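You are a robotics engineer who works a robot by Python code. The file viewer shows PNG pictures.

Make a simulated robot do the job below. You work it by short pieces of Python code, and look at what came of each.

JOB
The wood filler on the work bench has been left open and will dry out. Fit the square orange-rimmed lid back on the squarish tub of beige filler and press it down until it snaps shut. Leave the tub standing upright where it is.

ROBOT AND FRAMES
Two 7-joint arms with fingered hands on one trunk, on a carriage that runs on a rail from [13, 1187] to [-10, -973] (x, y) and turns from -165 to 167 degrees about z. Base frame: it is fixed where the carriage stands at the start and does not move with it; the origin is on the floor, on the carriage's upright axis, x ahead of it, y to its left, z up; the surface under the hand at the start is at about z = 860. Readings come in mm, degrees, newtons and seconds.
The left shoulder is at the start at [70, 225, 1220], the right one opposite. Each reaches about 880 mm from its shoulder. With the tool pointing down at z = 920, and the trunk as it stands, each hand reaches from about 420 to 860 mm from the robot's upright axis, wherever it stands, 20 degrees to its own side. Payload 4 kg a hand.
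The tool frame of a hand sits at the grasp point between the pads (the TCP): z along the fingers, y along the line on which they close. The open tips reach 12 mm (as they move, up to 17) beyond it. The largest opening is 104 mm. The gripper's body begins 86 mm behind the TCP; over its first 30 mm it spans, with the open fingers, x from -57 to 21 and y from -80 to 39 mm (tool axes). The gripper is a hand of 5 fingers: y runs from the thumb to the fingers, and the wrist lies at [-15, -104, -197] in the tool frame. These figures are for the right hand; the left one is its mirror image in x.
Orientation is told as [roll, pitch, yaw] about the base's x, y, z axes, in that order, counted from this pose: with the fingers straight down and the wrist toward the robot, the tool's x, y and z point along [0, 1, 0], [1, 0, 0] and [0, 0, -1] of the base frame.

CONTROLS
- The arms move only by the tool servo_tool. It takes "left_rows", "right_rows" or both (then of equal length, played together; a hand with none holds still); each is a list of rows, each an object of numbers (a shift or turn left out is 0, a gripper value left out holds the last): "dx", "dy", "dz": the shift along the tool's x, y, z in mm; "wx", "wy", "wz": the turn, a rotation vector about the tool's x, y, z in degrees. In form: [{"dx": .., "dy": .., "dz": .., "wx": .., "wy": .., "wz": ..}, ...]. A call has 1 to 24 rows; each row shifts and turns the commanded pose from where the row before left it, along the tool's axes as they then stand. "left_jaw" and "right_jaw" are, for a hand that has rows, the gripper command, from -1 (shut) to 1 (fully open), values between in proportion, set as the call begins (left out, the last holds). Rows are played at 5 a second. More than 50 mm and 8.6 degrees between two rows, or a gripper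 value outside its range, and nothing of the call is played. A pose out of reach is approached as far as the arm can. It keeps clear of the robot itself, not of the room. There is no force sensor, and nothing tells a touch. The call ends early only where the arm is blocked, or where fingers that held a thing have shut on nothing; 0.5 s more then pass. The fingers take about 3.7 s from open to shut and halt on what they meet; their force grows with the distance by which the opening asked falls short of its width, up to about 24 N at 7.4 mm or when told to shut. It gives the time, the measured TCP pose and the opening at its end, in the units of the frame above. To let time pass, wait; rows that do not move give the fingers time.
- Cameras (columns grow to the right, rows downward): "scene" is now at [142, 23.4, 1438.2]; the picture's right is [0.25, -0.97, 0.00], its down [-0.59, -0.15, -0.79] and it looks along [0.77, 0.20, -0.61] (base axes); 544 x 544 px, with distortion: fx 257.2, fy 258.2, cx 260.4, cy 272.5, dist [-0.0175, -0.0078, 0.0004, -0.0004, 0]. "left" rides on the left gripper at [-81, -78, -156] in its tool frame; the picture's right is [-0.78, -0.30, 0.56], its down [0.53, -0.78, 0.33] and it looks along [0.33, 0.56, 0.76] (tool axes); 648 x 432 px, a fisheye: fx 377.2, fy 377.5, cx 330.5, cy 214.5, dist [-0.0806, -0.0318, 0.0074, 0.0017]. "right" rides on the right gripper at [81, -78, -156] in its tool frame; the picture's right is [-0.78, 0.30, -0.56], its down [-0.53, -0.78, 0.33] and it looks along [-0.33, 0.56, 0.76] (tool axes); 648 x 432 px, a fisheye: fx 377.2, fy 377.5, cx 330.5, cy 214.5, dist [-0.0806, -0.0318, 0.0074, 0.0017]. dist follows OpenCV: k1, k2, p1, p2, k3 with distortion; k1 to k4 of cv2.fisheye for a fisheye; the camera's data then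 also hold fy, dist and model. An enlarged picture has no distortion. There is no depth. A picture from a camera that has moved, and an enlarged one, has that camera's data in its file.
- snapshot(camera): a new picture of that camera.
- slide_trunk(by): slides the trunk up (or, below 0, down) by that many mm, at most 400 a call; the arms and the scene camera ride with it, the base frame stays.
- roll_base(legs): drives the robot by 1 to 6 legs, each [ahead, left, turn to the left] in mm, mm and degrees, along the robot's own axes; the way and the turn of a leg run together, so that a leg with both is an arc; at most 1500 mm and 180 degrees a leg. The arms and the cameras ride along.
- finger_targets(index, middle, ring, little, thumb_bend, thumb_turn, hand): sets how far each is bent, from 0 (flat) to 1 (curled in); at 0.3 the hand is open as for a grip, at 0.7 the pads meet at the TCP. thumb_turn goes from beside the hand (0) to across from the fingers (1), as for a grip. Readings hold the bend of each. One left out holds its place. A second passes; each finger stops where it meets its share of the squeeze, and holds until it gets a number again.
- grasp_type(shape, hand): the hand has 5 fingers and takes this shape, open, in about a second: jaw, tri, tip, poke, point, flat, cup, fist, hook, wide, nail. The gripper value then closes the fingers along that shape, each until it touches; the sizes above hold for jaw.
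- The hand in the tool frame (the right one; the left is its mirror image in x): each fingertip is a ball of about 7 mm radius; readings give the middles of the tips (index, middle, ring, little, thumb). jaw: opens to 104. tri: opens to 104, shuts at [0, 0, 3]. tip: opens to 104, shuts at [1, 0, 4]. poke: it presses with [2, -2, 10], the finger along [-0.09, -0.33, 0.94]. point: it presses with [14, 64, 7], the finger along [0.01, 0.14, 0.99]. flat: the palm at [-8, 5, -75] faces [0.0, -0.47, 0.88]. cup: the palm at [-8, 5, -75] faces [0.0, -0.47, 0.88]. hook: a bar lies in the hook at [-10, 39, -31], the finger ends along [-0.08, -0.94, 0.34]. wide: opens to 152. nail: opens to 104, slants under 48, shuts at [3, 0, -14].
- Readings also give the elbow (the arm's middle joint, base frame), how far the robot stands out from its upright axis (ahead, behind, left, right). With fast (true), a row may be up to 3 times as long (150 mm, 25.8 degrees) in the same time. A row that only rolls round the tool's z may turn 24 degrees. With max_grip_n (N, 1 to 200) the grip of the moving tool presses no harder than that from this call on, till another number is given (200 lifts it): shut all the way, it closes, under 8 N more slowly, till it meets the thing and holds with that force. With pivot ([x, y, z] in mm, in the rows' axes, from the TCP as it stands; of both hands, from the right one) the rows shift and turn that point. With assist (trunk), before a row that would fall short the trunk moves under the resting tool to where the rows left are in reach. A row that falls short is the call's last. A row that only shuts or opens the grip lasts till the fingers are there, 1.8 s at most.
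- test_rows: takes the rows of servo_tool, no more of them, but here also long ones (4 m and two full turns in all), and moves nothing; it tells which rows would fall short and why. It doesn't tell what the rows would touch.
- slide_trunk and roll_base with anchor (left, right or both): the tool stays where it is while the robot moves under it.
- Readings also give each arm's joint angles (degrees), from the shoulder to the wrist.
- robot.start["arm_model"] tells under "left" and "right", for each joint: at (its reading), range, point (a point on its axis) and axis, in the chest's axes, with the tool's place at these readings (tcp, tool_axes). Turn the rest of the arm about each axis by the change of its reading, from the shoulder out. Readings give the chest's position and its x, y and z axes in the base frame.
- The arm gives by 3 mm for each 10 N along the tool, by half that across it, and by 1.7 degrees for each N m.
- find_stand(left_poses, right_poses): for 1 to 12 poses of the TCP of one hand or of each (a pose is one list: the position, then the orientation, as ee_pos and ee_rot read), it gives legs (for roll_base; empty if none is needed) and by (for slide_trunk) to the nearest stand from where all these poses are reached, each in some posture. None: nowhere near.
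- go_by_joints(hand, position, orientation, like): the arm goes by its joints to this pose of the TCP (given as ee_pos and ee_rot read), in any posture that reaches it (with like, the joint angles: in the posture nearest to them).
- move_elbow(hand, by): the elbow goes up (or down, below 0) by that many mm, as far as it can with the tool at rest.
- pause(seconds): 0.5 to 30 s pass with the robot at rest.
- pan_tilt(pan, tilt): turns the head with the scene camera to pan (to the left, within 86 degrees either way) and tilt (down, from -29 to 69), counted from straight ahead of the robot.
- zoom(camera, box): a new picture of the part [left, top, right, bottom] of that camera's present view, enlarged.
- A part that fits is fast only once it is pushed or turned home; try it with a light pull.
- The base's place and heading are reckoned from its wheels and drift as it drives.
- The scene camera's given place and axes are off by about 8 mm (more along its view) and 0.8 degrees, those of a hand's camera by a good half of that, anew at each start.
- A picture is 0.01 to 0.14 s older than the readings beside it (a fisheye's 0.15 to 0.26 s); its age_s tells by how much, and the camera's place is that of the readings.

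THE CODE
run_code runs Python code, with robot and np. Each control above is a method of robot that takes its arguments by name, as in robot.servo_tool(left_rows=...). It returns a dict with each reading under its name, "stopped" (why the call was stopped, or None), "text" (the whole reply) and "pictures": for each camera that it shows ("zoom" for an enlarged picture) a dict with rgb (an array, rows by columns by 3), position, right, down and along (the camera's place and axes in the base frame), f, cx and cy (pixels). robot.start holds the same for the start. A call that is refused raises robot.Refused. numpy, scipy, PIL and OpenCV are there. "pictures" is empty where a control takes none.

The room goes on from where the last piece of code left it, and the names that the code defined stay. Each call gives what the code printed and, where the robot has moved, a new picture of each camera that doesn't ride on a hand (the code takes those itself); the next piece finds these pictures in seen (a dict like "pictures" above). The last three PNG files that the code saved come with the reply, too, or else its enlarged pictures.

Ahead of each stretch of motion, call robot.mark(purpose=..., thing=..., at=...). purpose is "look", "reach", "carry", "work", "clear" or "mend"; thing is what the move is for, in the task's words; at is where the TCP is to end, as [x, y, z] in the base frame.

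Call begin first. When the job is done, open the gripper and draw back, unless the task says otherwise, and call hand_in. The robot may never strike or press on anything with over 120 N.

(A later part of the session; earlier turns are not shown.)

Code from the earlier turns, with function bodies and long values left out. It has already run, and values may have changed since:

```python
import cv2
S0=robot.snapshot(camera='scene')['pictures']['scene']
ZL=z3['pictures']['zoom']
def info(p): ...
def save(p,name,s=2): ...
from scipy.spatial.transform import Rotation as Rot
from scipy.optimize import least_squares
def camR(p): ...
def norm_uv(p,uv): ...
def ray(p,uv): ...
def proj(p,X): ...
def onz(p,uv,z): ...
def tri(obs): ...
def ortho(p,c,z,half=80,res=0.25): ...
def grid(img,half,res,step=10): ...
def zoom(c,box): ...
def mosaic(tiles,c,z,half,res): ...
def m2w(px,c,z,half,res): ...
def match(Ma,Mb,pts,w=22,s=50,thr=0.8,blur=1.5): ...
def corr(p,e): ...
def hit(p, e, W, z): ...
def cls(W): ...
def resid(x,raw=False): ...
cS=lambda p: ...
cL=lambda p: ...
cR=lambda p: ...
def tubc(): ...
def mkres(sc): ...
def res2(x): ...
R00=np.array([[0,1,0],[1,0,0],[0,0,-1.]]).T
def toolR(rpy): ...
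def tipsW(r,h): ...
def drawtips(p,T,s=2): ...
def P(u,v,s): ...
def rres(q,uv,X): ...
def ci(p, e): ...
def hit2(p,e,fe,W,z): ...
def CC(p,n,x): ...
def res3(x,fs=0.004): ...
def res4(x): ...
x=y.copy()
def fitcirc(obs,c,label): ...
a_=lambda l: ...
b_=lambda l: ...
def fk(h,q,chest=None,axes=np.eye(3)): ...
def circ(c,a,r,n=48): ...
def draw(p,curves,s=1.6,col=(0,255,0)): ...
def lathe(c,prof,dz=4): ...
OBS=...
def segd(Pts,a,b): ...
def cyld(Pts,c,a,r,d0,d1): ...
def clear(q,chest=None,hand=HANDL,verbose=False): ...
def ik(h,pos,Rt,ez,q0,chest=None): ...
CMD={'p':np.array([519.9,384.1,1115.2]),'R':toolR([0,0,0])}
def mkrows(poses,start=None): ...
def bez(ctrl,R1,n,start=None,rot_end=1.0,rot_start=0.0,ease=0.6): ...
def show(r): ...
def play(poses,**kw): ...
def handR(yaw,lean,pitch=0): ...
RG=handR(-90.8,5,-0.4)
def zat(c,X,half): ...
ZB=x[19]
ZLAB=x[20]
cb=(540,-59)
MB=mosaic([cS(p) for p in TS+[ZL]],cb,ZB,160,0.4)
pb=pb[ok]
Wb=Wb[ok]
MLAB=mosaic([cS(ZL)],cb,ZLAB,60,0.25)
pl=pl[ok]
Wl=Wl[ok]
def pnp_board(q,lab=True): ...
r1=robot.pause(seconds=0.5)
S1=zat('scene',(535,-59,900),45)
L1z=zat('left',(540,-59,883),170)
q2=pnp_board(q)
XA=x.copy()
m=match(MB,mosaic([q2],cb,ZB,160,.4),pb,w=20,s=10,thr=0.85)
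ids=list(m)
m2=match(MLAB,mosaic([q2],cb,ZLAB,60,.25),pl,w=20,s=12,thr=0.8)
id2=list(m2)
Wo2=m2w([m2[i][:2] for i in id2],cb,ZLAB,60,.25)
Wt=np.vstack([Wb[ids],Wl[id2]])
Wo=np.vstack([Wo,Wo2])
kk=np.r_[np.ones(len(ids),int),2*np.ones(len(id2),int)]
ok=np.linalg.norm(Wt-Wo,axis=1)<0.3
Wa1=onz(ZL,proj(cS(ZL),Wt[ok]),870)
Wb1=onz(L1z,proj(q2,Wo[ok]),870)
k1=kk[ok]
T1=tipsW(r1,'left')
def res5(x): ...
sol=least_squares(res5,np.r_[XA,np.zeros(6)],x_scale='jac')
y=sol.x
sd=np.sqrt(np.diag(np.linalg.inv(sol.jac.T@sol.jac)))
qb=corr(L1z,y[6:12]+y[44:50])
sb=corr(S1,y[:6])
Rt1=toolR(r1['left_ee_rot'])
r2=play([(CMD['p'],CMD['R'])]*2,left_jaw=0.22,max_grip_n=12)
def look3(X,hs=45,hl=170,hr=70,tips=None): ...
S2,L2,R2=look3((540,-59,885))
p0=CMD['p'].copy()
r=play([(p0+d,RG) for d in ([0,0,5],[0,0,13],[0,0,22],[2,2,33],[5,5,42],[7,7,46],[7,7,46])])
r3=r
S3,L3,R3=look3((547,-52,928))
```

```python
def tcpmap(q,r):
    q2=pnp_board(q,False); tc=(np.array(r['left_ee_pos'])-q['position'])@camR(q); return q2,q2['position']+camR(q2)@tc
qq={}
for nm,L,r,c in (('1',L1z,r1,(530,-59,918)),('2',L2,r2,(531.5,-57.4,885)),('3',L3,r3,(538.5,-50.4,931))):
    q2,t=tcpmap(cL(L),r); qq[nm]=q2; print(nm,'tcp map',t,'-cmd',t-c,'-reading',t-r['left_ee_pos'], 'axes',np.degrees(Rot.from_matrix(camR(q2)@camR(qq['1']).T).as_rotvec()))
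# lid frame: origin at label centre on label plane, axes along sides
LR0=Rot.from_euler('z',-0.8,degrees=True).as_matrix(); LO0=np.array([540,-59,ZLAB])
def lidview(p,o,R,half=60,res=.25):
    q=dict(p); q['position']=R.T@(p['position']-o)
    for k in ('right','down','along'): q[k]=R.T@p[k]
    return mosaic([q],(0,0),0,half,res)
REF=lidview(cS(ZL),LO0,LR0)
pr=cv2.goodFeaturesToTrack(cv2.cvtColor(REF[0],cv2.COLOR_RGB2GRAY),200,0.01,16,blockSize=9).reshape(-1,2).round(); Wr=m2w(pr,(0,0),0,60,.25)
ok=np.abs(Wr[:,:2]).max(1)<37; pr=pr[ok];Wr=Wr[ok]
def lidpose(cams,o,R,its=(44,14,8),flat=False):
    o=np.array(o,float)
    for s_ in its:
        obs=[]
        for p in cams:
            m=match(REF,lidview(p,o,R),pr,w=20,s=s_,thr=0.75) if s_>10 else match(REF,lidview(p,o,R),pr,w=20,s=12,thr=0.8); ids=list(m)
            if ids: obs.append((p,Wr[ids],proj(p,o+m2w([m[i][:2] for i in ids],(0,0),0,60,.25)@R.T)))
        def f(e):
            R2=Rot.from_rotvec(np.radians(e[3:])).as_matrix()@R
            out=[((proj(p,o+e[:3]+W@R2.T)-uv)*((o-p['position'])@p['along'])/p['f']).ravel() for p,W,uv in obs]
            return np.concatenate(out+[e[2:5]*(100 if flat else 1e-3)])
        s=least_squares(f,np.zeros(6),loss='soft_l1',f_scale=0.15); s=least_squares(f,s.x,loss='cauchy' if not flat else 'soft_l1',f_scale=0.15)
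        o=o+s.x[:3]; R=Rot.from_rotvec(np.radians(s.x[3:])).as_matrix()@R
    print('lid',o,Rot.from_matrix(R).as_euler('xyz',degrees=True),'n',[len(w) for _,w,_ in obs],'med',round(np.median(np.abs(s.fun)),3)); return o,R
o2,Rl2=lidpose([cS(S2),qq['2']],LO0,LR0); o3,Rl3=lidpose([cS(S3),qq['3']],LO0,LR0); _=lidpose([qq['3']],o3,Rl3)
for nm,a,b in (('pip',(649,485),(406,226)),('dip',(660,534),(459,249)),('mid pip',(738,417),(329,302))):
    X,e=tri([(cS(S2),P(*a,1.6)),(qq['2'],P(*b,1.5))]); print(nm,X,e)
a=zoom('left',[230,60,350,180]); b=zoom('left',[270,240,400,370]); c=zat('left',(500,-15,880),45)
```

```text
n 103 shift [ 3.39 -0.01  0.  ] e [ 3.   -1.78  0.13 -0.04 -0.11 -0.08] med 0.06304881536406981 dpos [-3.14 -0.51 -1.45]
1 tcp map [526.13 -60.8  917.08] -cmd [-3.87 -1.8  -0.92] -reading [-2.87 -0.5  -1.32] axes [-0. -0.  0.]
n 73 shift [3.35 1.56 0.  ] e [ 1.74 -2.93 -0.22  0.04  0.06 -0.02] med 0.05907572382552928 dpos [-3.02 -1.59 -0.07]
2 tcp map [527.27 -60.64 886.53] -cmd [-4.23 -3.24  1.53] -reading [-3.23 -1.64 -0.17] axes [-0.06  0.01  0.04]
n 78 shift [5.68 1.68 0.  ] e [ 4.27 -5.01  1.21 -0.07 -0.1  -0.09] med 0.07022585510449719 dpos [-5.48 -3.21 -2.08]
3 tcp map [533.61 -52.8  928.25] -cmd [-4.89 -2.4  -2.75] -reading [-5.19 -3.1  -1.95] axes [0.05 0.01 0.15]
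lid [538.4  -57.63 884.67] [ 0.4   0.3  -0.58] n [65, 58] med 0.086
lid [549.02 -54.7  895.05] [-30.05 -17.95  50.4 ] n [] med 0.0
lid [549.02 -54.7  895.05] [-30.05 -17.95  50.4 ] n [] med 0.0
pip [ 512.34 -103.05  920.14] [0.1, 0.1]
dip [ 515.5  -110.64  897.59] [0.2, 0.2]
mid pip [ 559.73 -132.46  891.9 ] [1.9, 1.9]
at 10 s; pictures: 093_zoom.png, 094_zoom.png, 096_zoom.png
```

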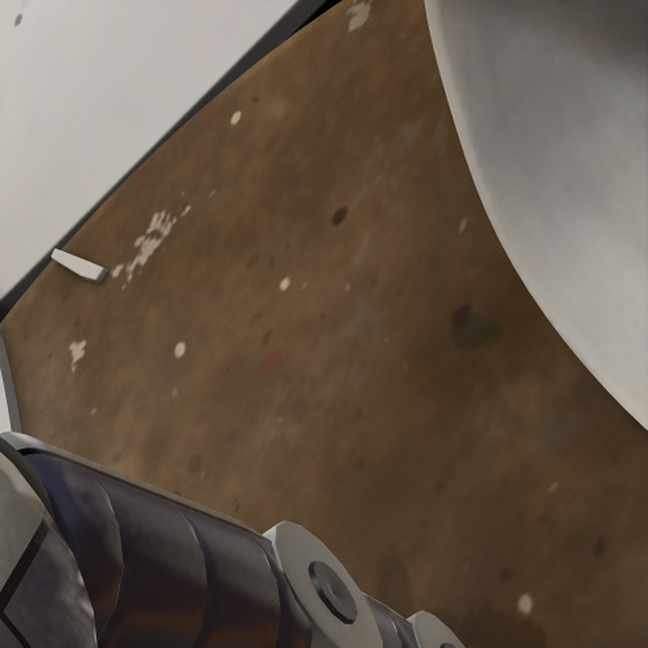

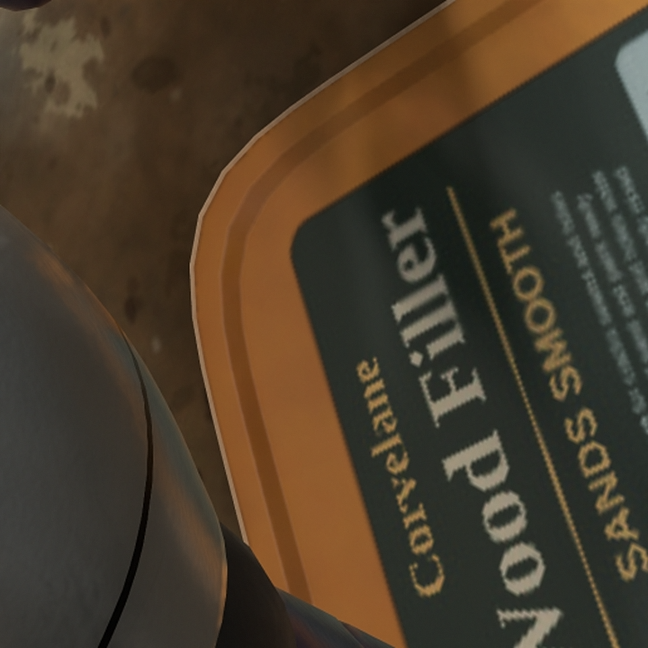

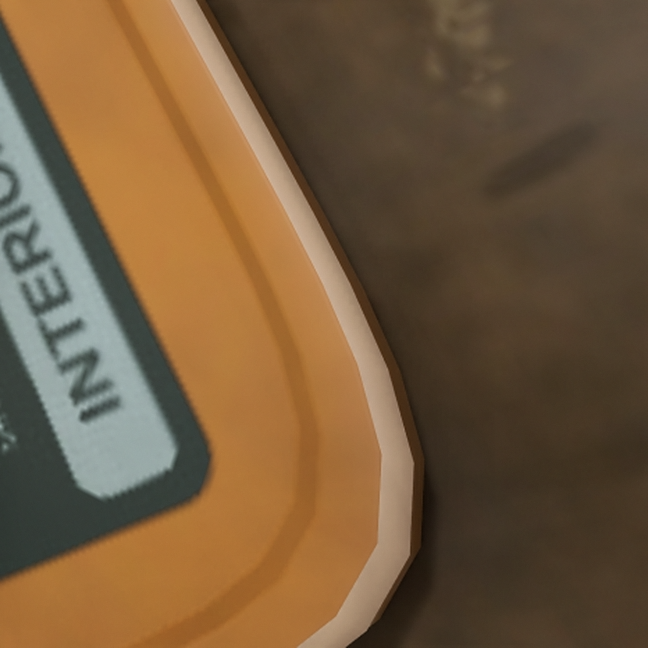

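```python
cc=onz(cS(S3),[P(232,420,1.6),P(513,477,1.6),P(499,715,1.6),P(200,638,1.6)],ZLAB); print(cc,cc.mean(0))
d=cc[0]-cc[3]+cc[1]-cc[2]; yaw=np.degrees(np.arctan2(d[1],d[0])); print(yaw)
o3,Rl3=lidpose([cS(S3),qq['3']],cc.mean(0),Rot.from_euler('z',yaw,degrees=True).as_matrix(),its=(14,8))
_=lidpose([qq['3']],o3,Rl3,its=(8,)); _=lidpose([qq['2']],o2,Rl2,its=(8,)); _=lidpose([qq['1']],LO0,LR0,its=(8,))
def crop(p,box,s): 
    return cv2.resize(p['rgb'][box[1]:box[3],box[0]:box[2]],None,fx=s,fy=s,interpolation=cv2.INTER_CUBIC)
def gam(a,g=0.65): return (255*(a/255.)**g).astype(np.uint8)
save(gam(np.hstack([crop(L2,(190,120,350,280),5),crop(L2,(320,430,480,590),5)])),'a.png',1)
save(gam(np.hstack([crop(S2,(70,180,190,300),6),crop(S2,(360,260,480,380),6)])),'b.png',1)
save(gam(np.vstack([crop(S1,(110,330,420,450),4),crop(S2,(110,320,420,440),4)])),'c.png',1)
```

```text
[[572.68  -7.23 882.43]
 [572.92 -79.48 882.43]
 [503.96 -76.3  882.43]
 [506.67  -5.25 882.43]] [539.06 -42.07 882.43]
-2.1916345119703355
lid [539.51 -41.99 883.28] [ 0.14  0.25 -2.55] n [77, 74] med 0.031
lid [539.88 -42.27 882.46] [ 0.   -0.04 -2.49] n [74] med 0.01
lid [539.85 -58.7  882.85] [ 0.49 -0.04 -0.64] n [58] med 0.017
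lid [539.91 -58.98 882.46] [-0.04 -0.02 -0.8 ] n [72] med 0.01
at 10 s; pictures: a.png, b.png, c.png
```

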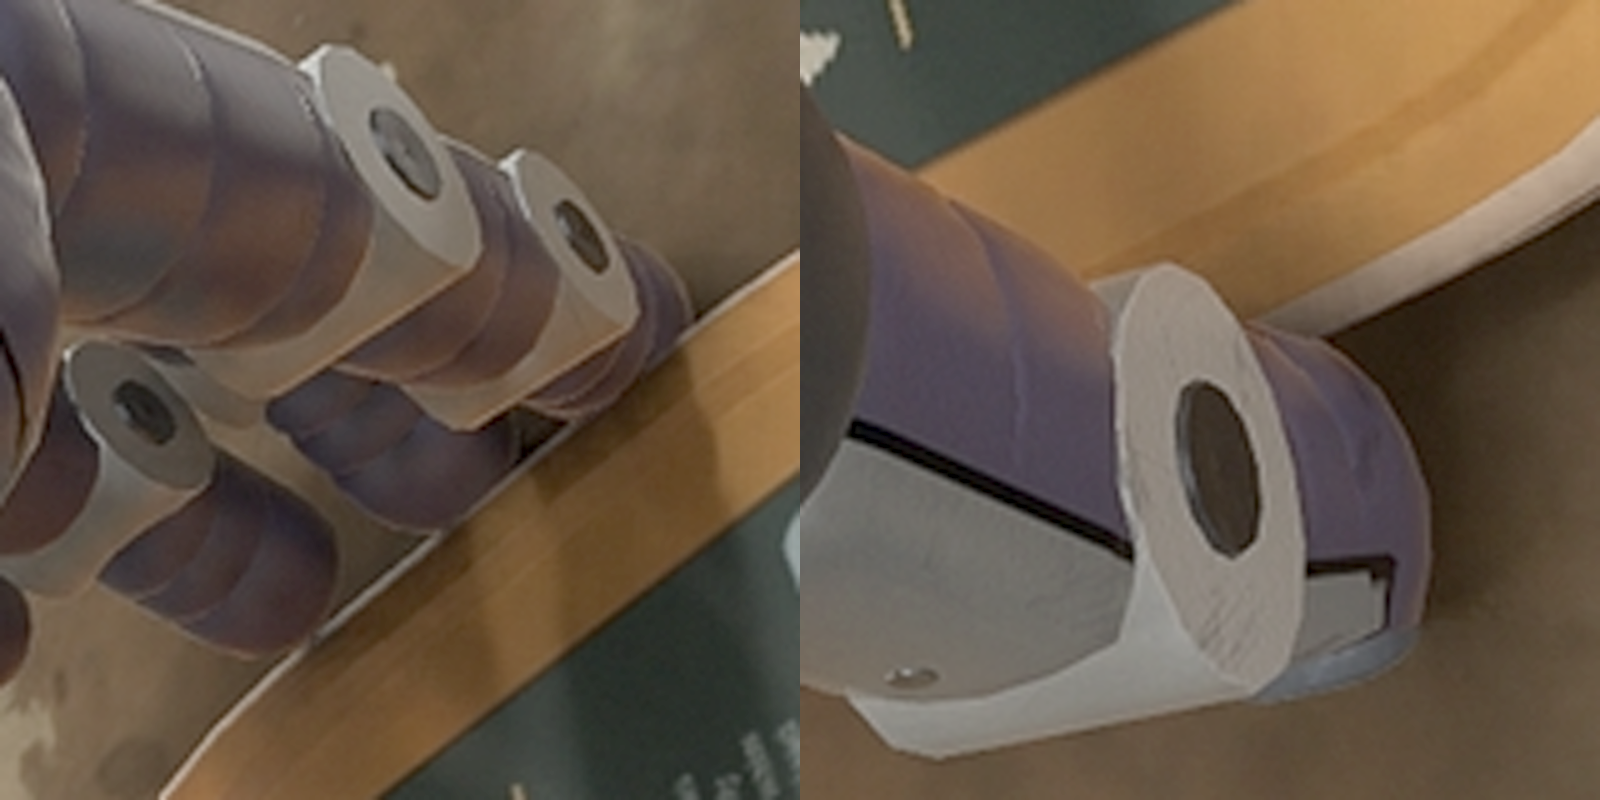

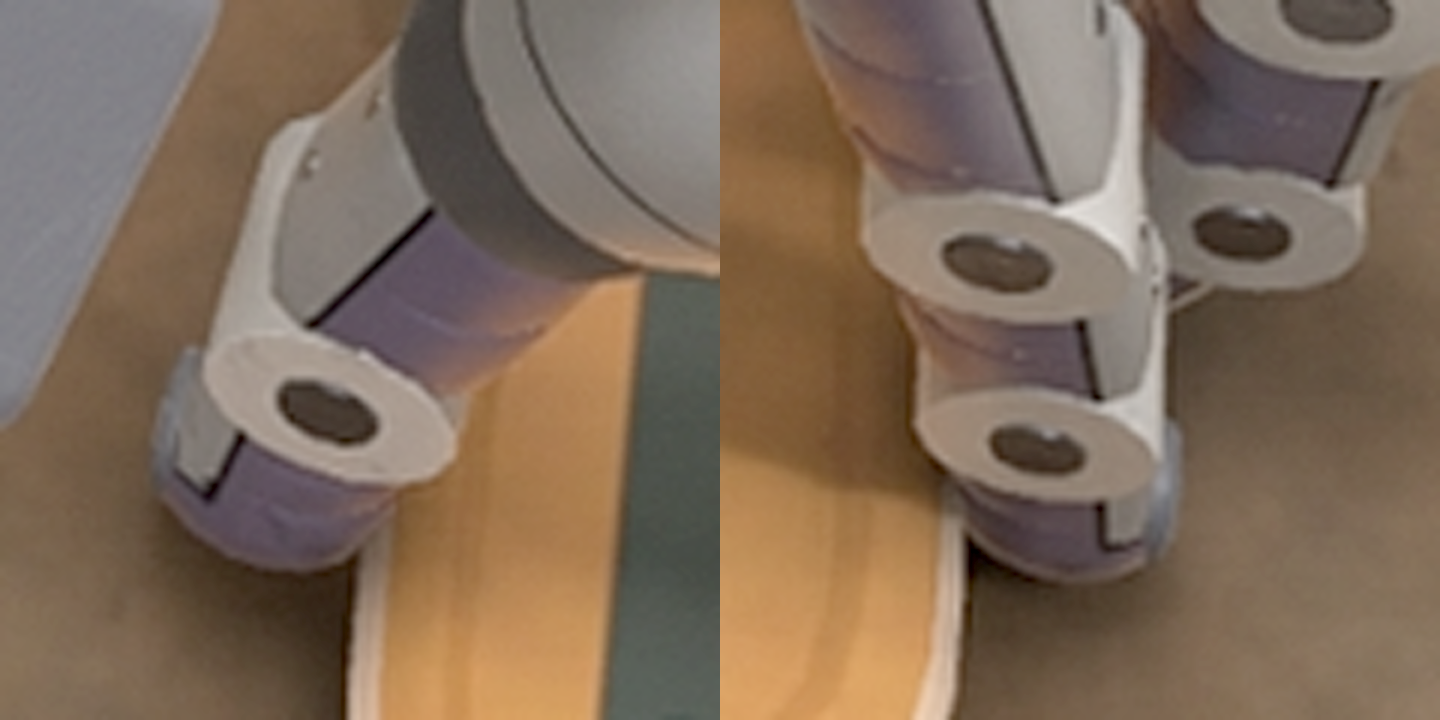

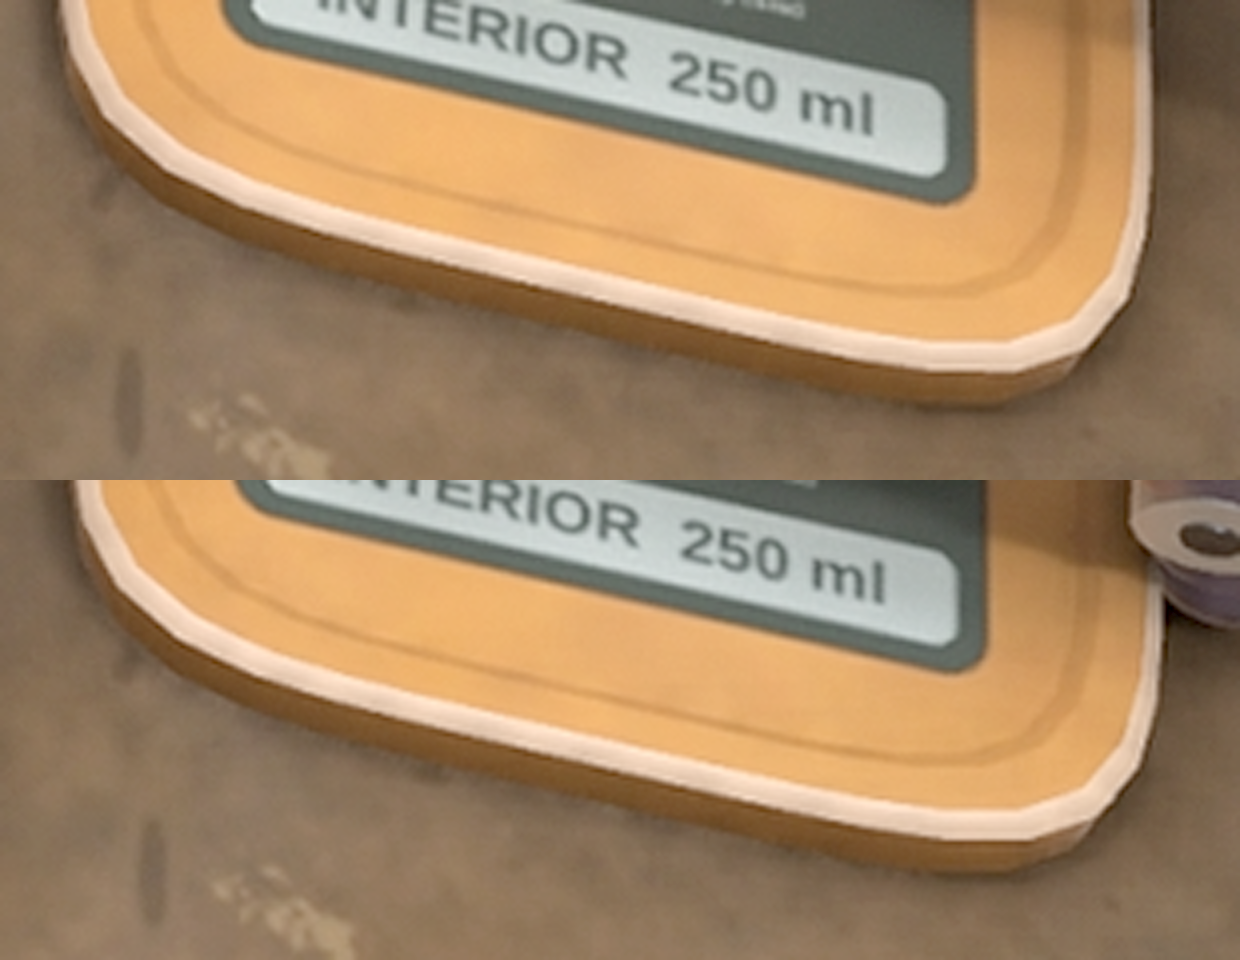

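```python
RG=handR(-92.5,5,-1.1)
robot.mark(purpose='mend',thing='square orange-rimmed lid',at=[533,-40,883])
ra=play(bez([(533,-40.2,915),(533,-40.2,883.5)],RG,7,rot_end=0.6),left_jaw=0.47)
r4=play([(CMD['p'],CMD['R'])]*2,left_jaw=0.25,max_grip_n=5)
S4,L4,R4=look3((540,-42,883))
q4,t=tcpmap(cL(L4),r4); print('tcp map',t); o4,Rl4=lidpose([q4],(539.9,-42.3,ZLAB),Rl3,its=(14,8))
print(tipsW(r4,'left')-r4['left_ee_pos']+t)
```

```text
t 12.1 stopped None
pos [533.1, -40.5, 884.5] cmd [533.  -40.2 883.5] rot [5.0, -1.0, -92.4] cmd [  5.   -1.1 -92.5]
grip 108.6 [0.3, 0.28, 0.27, 0.25, 0.38, 0.97] [[-6.0, 57.9, 3.4], [10.4, 62.8, 2.3], [28.4, 64.1, -2.4], [43.6, 61.3, -22.4], [0.5, -62.8, -0.1]]
q [52.9, 18.2, -59.7, 85.9, 73.4, -68.8, -41.8] elbow [335.3, 317.6, 1028.8] chest [0.7, 0.8, 1217.9]
t 13.6 stopped None
pos [534.1, -42.0, 887.0] cmd [533.  -40.2 883.5] rot [5.2, -0.9, -92.5] cmd [  5.   -1.1 -92.5]
grip 100.4 [0.32, 0.32, 0.33, 0.38, 0.29, 0.97] [[-5.9, 57.0, 3.0], [11.7, 56.1, 3.8], [28.1, 55.9, 0.0], [42.4, 50.9, -15.5], [0.2, -60.0, 0.5]]
q [52.9, 18.2, -59.7, 86.0, 73.5, -68.8, -41.7] elbow [335.3, 317.6, 1028.8] chest [0.4, 0.5, 1217.9]
n 88 shift [2.7  0.63 0.  ] e [ 2.11 -2.23 -1.05 -0.08 -0.12 -0.14] med 0.05302282143568959 dpos [-3.22 -0.37  0.09]
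tcp map [531.2  -42.26 887.24]
lid [540.92 -40.6  882.5 ] [-0.01  0.   -2.82] n [55] med 0.012
[[523.11 -99.01 884.61]
 [540.74 -98.86 885.39]
 [556.72 -99.28 890.66]
 [569.78 -94.58 907.31]
 [534.06  17.66 885.81]]
at 14 s; pictures: scene, a.png, b.png, c.png
```

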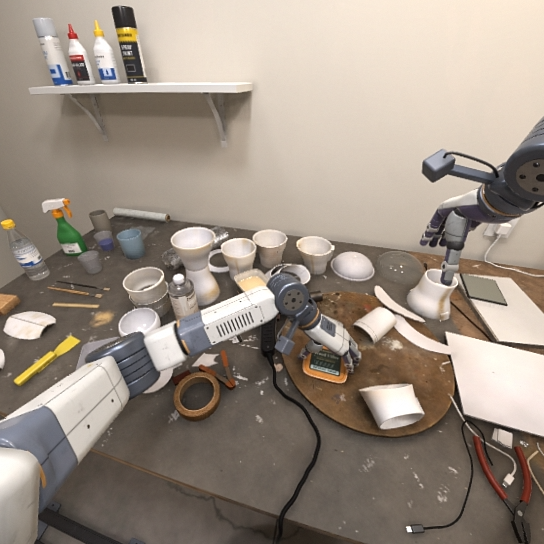

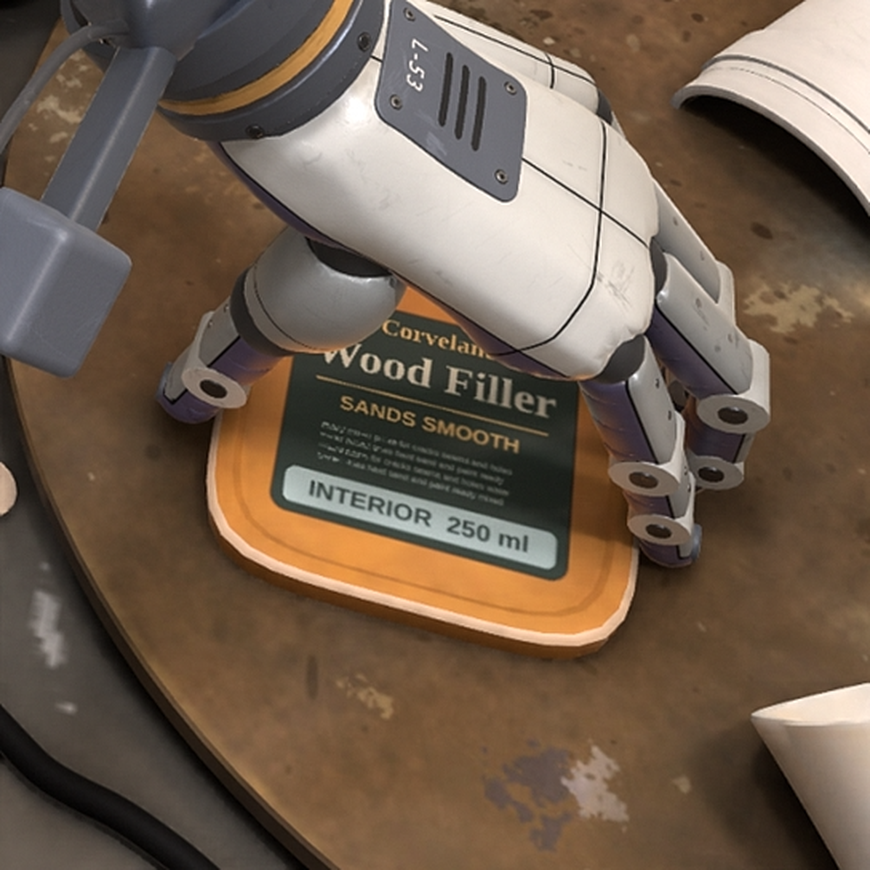

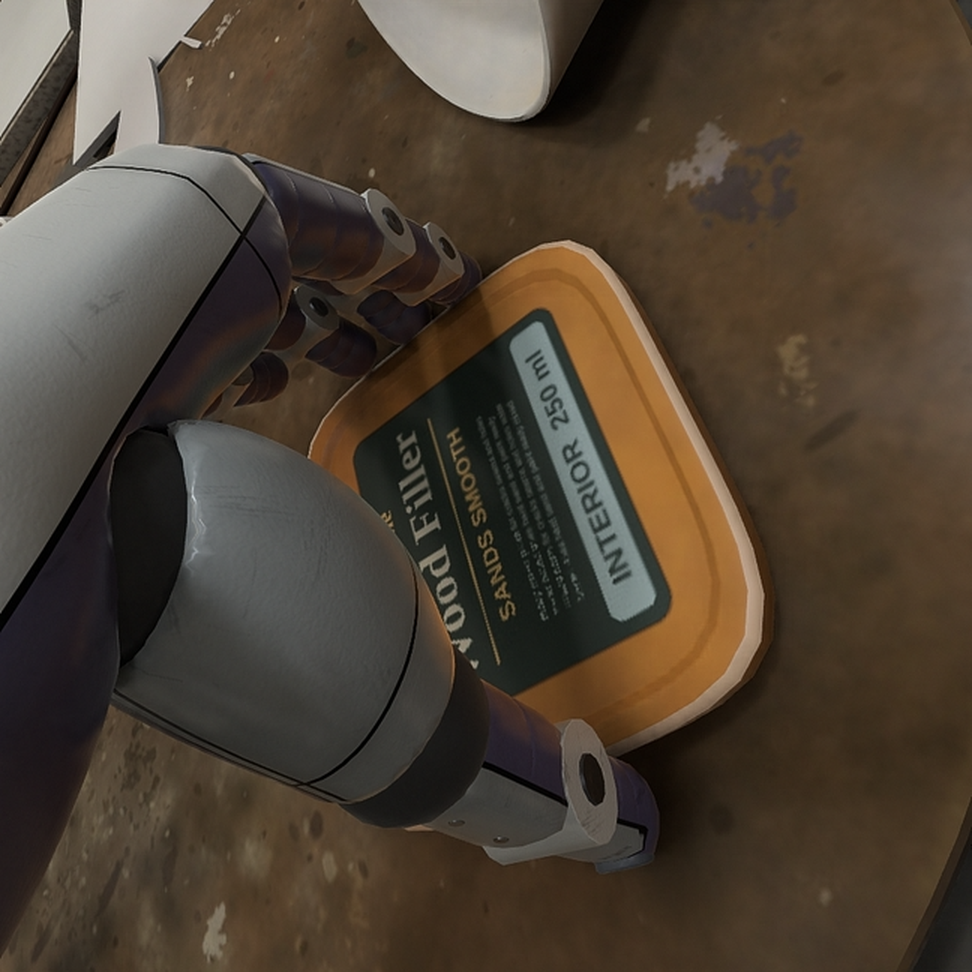

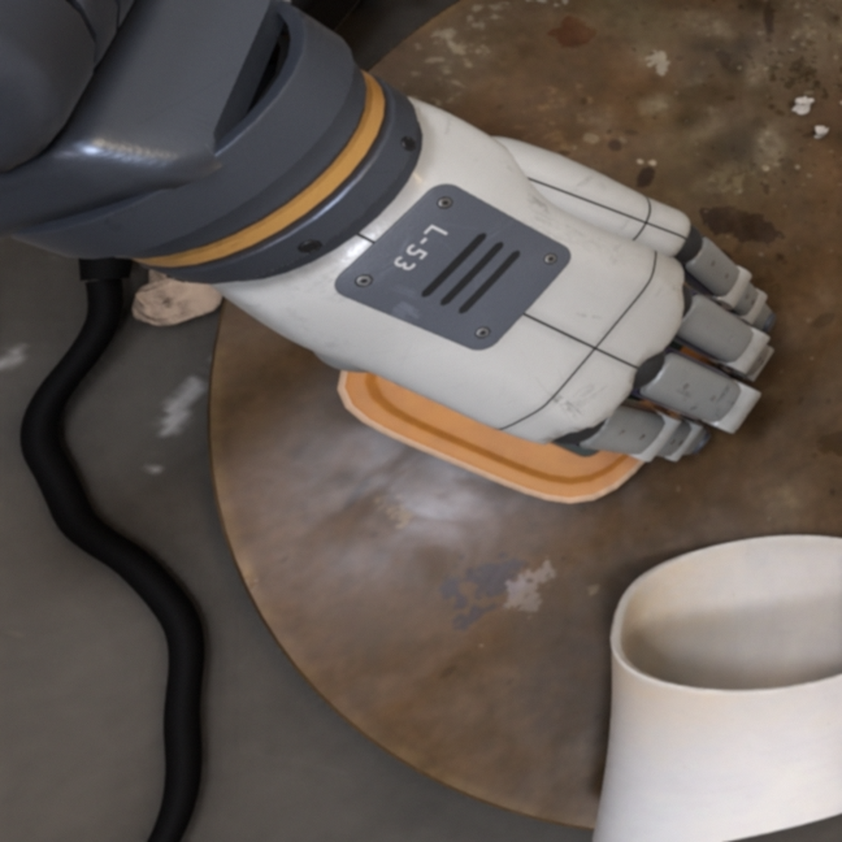

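```python
robot.mark(purpose='carry',thing='square orange-rimmed lid',at=[748,197,918])
p0=CMD['p'].copy()
r5=play([(p0+[0,0,d],RG) for d in (1,2,3,4,5.5,8,12,17,22,25,25)])
S5,L5,R5=look3((540,-42,904))
q5,t=tcpmap(cL(L5),r5); print('tcp map',t)
```

```text
t 16.1 stopped None
pos [533.1, -39.4, 909.6] cmd [533.  -40.2 908.5] rot [5.1, -0.9, -92.5] cmd [  5.   -1.1 -92.5]
grip 100.3 [0.32, 0.32, 0.33, 0.38, 0.29, 0.97] [[-5.9, 57.0, 3.0], [11.7, 56.1, 3.8], [28.1, 55.9, 0.0], [43.2, 49.4, -14.2], [0.2, -60.0, 0.5]]
q [54.7, 18.4, -58.8, 87.7, 74.3, -71.0, -39.6] elbow [342.9, 318.3, 1039.3] chest [0.9, 0.8, 1217.9]
n 89 shift [3.   0.76 0.  ] e [ 2.73 -2.84  1.51 -0.16 -0.12 -0.04] med 0.06304532796413298 dpos [-3.07 -2.13 -1.96]
tcp map [530.51 -41.23 907.78]
at 16 s; pictures: scene, a.png, b.png, c.png
```

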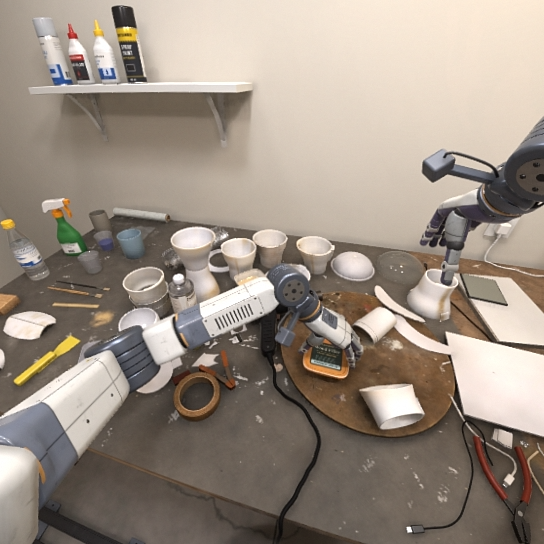

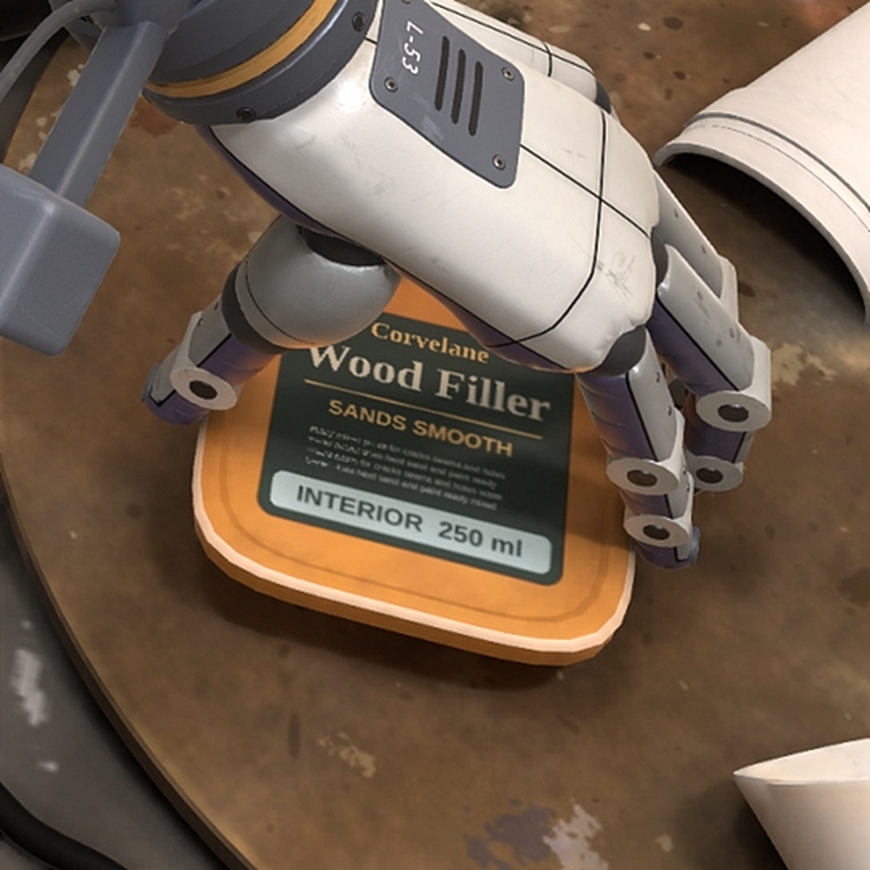

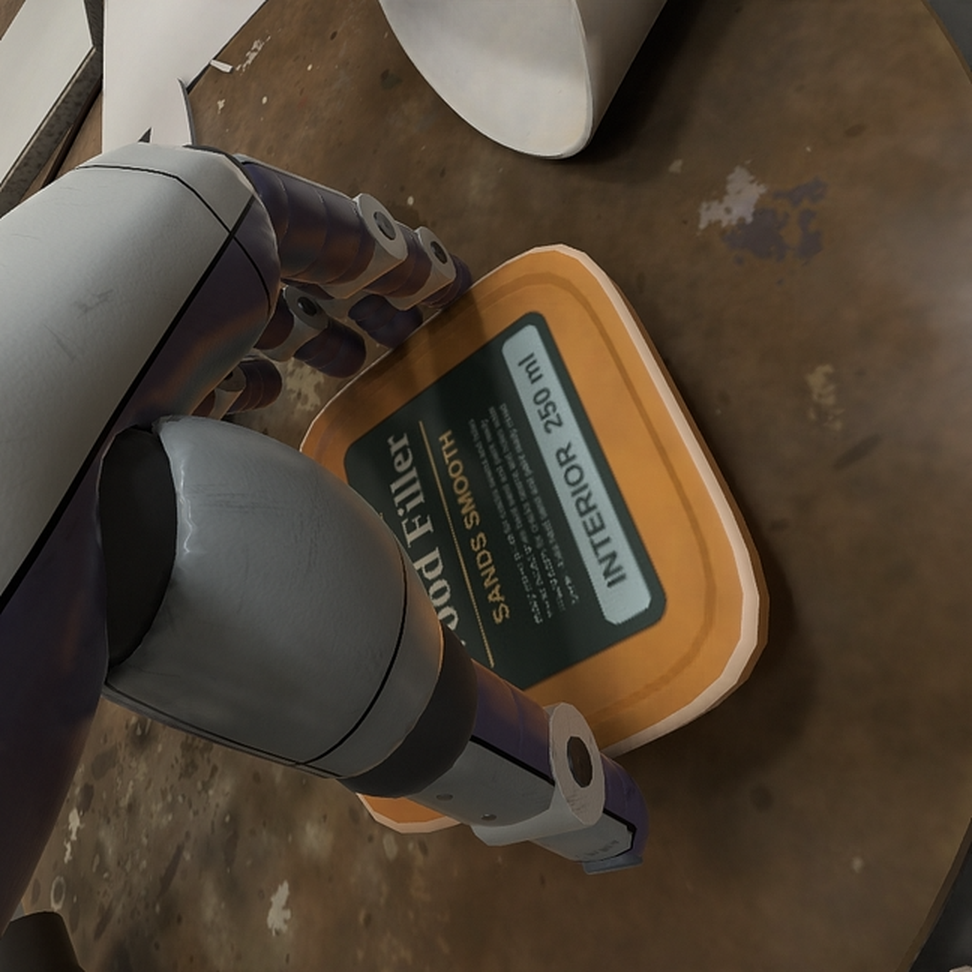

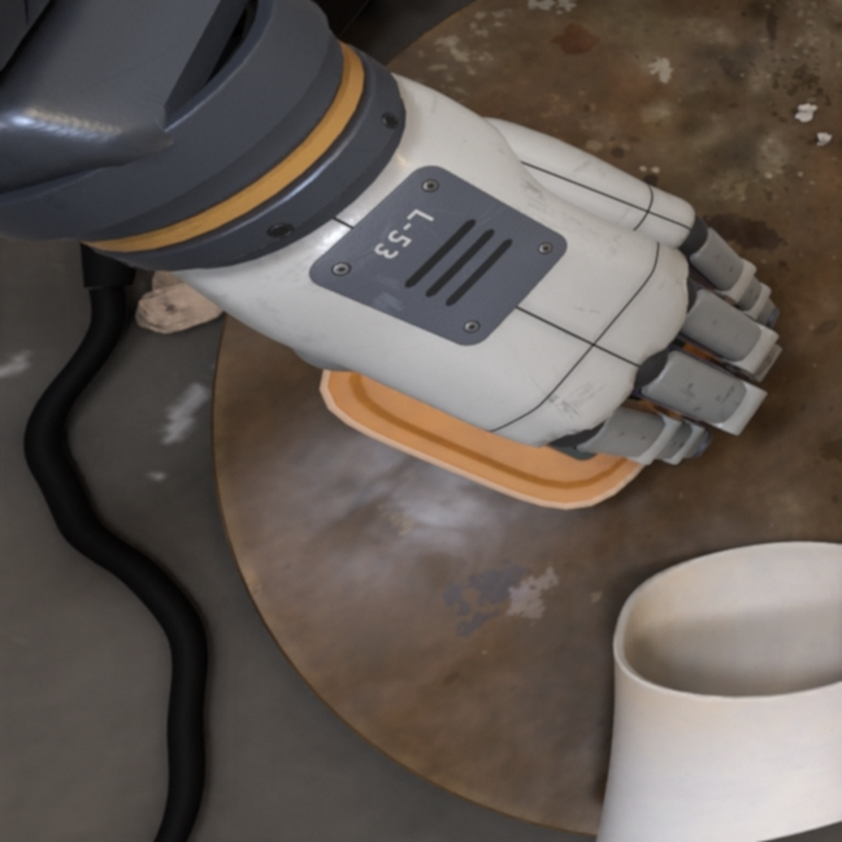

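```python
def incam(q,o,R): return camR(q).T@(o-q['position']),camR(q).T@R
def fromcam(q,oc,Rc): 
    U,_,Vt=np.linalg.svd(camR(q)@Rc); return q['position']+camR(q)@oc,U@Vt
oc4,Rc4=incam(q4,o4,Rl4); print('expected',fromcam(q5,oc4,Rc4)[0])
o5,Rl5=lidpose([q5],*fromcam(q5,oc4,Rc4),its=(20,8))
r6=robot.pause(seconds=0.5); show(r6)
L6=zat('left',(540,-42,904),170); q6,t6=tcpmap(cL(L6),r6); print('tcp',t6,'expected',fromcam(q6,*incam(q5,o5,Rl5))[0])
o6,Rl6=lidpose([q6],o5,Rl5,its=(20,8))
```

```text
expected [540.97 -40.38 905.28]
lid [541.05 -39.74 904.05] [-0.34 -0.75 -2.69] n [54] med 0.013
t 16.6 stopped None
pos [533.2, -39.2, 909.5] cmd [533.  -40.2 908.5] rot [5.1, -0.9, -92.5] cmd [  5.   -1.1 -92.5]
grip 100.3 [0.32, 0.32, 0.33, 0.38, 0.29, 0.97] [[-5.9, 57.0, 3.0], [11.7, 56.1, 3.8], [28.1, 55.9, 0.0], [43.2, 49.4, -14.2], [0.2, -60.0, 0.5]]
q [54.7, 18.4, -58.8, 87.7, 74.3, -71.1, -39.7] elbow [342.9, 318.3, 1039.3] chest [0.9, 0.7, 1217.9]
n 88 shift [2.92 1.   0.  ] e [ 2.53 -3.02  0.32 -0.13 -0.15 -0.05] med 0.057279787265620996 dpos [-3.48 -1.62 -0.93]
tcp [530.23 -40.62 908.79] expected [540.78 -39.25 905.03]
lid [540.77 -39.27 905.02] [-0.37 -0.75 -2.68] n [55] med 0.014
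at 17 s; pictures: scene, 116_zoom.png
```

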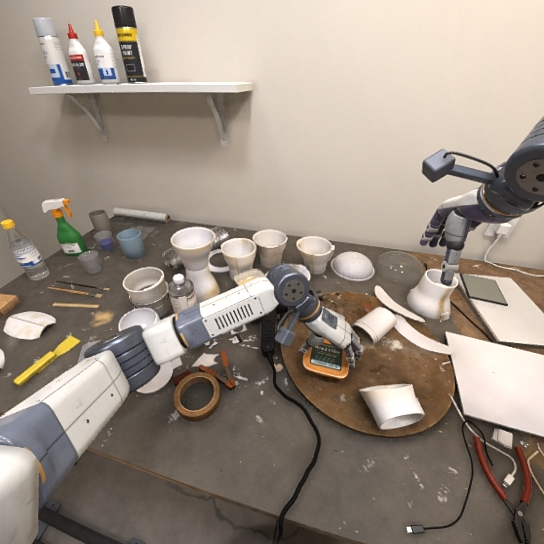

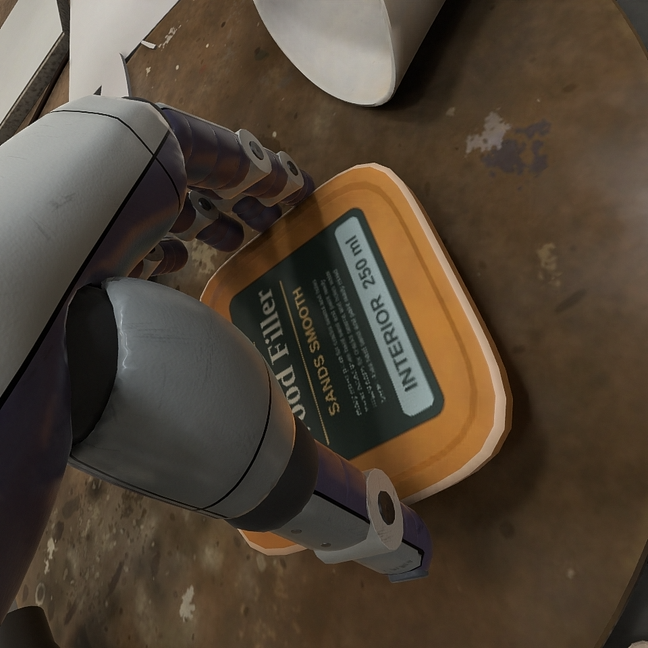

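```python
OC,RC=incam(q6,o6,Rl6)
def Rz(a): return Rot.from_euler('z',a,degrees=True).as_matrix()
# lid relative to commanded tool pose
lt=CMD['R'].T@(o6+[1.5,0.3,0]-CMD['p']); lR=CMD['R'].T@Rl6; print(lt)
def tool_for(o,R): Rt=R@lR.T; return np.array(o,float)-Rt@lt,Rt
TUB=np.array([754.9,204.0,913.7]); RL=Rz(45.3)
pp,RT=tool_for(TUB+[-2,-2,21],RL); print(pp,Rot.from_matrix(RT@R00.T).as_euler('xyz',degrees=True))
path=bez([CMD['p']+[0,0,85],pp+[-85,-85,100],pp],RT,20,rot_start=0.05,rot_end=0.85,ease=1.0)
def lidclear(p,R):
    o=p+R@lt;Rl=R@lR;out={}
    for k,O in OBS.items():
        v=(O-o)@Rl; a=np.abs(v[:,:2])-30; d2=np.linalg.norm(np.maximum(a,0),axis=1)-22.3; dz=np.abs(v[:,2]+3.3)-4.3
        out[k]=np.hypot(np.maximum(d2,0),np.maximum(dz,0)).min()
    k=min(out,key=out.get); return k,round(out[k])
q=r6['left_joint angles']
for p,R in path:
    q,e=ik('left',p,R,1039+(p[2]-908)*.5+(p[0]-533)*.12,q); c=clear(q); print(p.round(),fk('left',q)[0][3].round(),lidclear(p,R),{k:v for k,v in c.items() if v[1]<60})
print(robot.test_rows(left_rows=mkrows(path))['text'])
```

```text
[ 8.87 -1.7   4.24]
[747.66 194.3  938.29] [  4.25  -0.73 -44.5 ]
[533. -40. 911.] [ 346.  318. 1041.] ('gun', 93) {}
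[534. -39. 919.] [ 349.  319. 1044.] ('gun', 93) {}
[536. -37. 930.] [ 351.  322. 1051.] ('gun', 91) {}
[541. -31. 944.] [ 354.  327. 1058.] ('gun', 88) {}
[550. -20. 958.] [ 356.  334. 1066.] ('gun', 83) {}
[562.  -7. 970.] [ 357.  342. 1074.] ('gun', 76) {}
[577.  10. 981.] [ 357.  349. 1081.] ('gun', 69) {}
[593.  28. 988.] [ 356.  357. 1086.] ('gun', 63) {}
[611.  48. 993.] [ 355.  363. 1091.] ('gun', 58) {}
[630.  69. 995.] [ 355.  368. 1094.] ('gun', 56) {}
[648.  89. 995.] [ 354.  371. 1096.] ('gun', 56) {'gun': ('mid', 58)}
[667. 109. 991.] [ 353.  372. 1097.] ('gun', 52) {'gun': ('mid', 51)}
[684. 128. 986.] [ 353.  372. 1096.] ('gun', 46) {'gun': ('thumb', 44)}
[700. 145. 978.] [ 354.  369. 1094.] ('gun', 39) {'gun': ('thumb', 39)}
[714. 159. 969.] [ 355.  365. 1091.] ('gun', 30) {'gun': ('thumb', 36)}
[726. 172. 960.] [ 357.  358. 1088.] ('gun', 23) {'cup': ('little', 54), 'ring': ('mid', 50), 'gun': ('thumb', 38)}
[735. 182. 952.] [ 359.  350. 1085.] ('gun', 20) {'vase': ('palm', 51), 'cup': ('little', 40), 'cup2': ('little', 52), 'ring': ('mid', 41), 'gun': ('thumb', 42)}
[742. 189. 945.] [ 361.  342. 1082.] ('cup', 16) {'vase': ('housing', 42), 'cup': ('little', 30), 'cup2': ('little', 44), 'ring': ('mid', 34), 'can': ('fore', 58), 'gun': ('thumb', 46)}
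[746. 193. 940.] [ 362.  337. 1081.] ('cup', 11) {'vase': ('housing', 35), 'cup': ('little', 24), 'cup2': ('little', 40), 'ring': ('index', 29), 'can': ('fore', 53), 'gun': ('thumb', 49)}
[748. 194. 938.] [ 362.  335. 1080.] ('cup', 10) {'vase': ('housing', 32), 'cup': ('little', 22), 'cup2': ('little', 39), 'ring': ('index', 27), 'can': ('fore', 52), 'gun': ('thumb', 50)}
every row is in reach
left fingertips at the last pose, as now bent (base frame): [[784.0, 150.0, 936.0], [796.0, 163.0, 936.0], [807.0, 175.0, 942.0], [813.0, 189.0, 958.0], [705.0, 236.0, 937.0]]
at 17 s; pictures: scene
```

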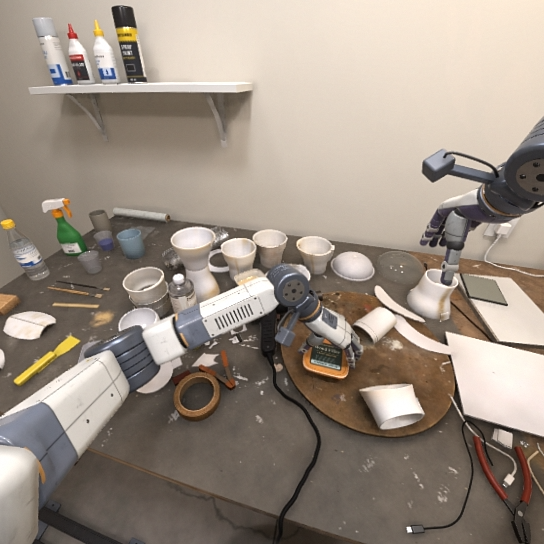

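```python
robot.mark(purpose='carry',thing='square orange-rimmed lid',at=[750,196,919])
r7=play(path+[path[-1]]*2)
S7,L7,R7=look3((755,204,922),hs=40,hl=190,hr=45)
```

```text
t 21.0 stopped None
pos [747.4, 194.1, 939.3] cmd [747.66 194.3  938.29] rot [4.3, -0.9, -44.6] cmd [  4.25  -0.73 -44.5 ]
grip 97.8 [0.32, 0.32, 0.33, 0.38, 0.32, 0.98] [[-5.9, 57.0, 3.0], [11.7, 56.1, 3.8], [28.1, 55.9, 0.0], [43.2, 49.4, -14.2], [-0.8, -59.2, 2.3]]
q [65.3, 24.0, -48.3, 52.8, 67.8, -63.4, -30.9] elbow [365.2, 353.3, 1102.2] chest [0.8, 0.7, 1218.5]
at 21 s; pictures: scene, a.png, b.png, c.png
```

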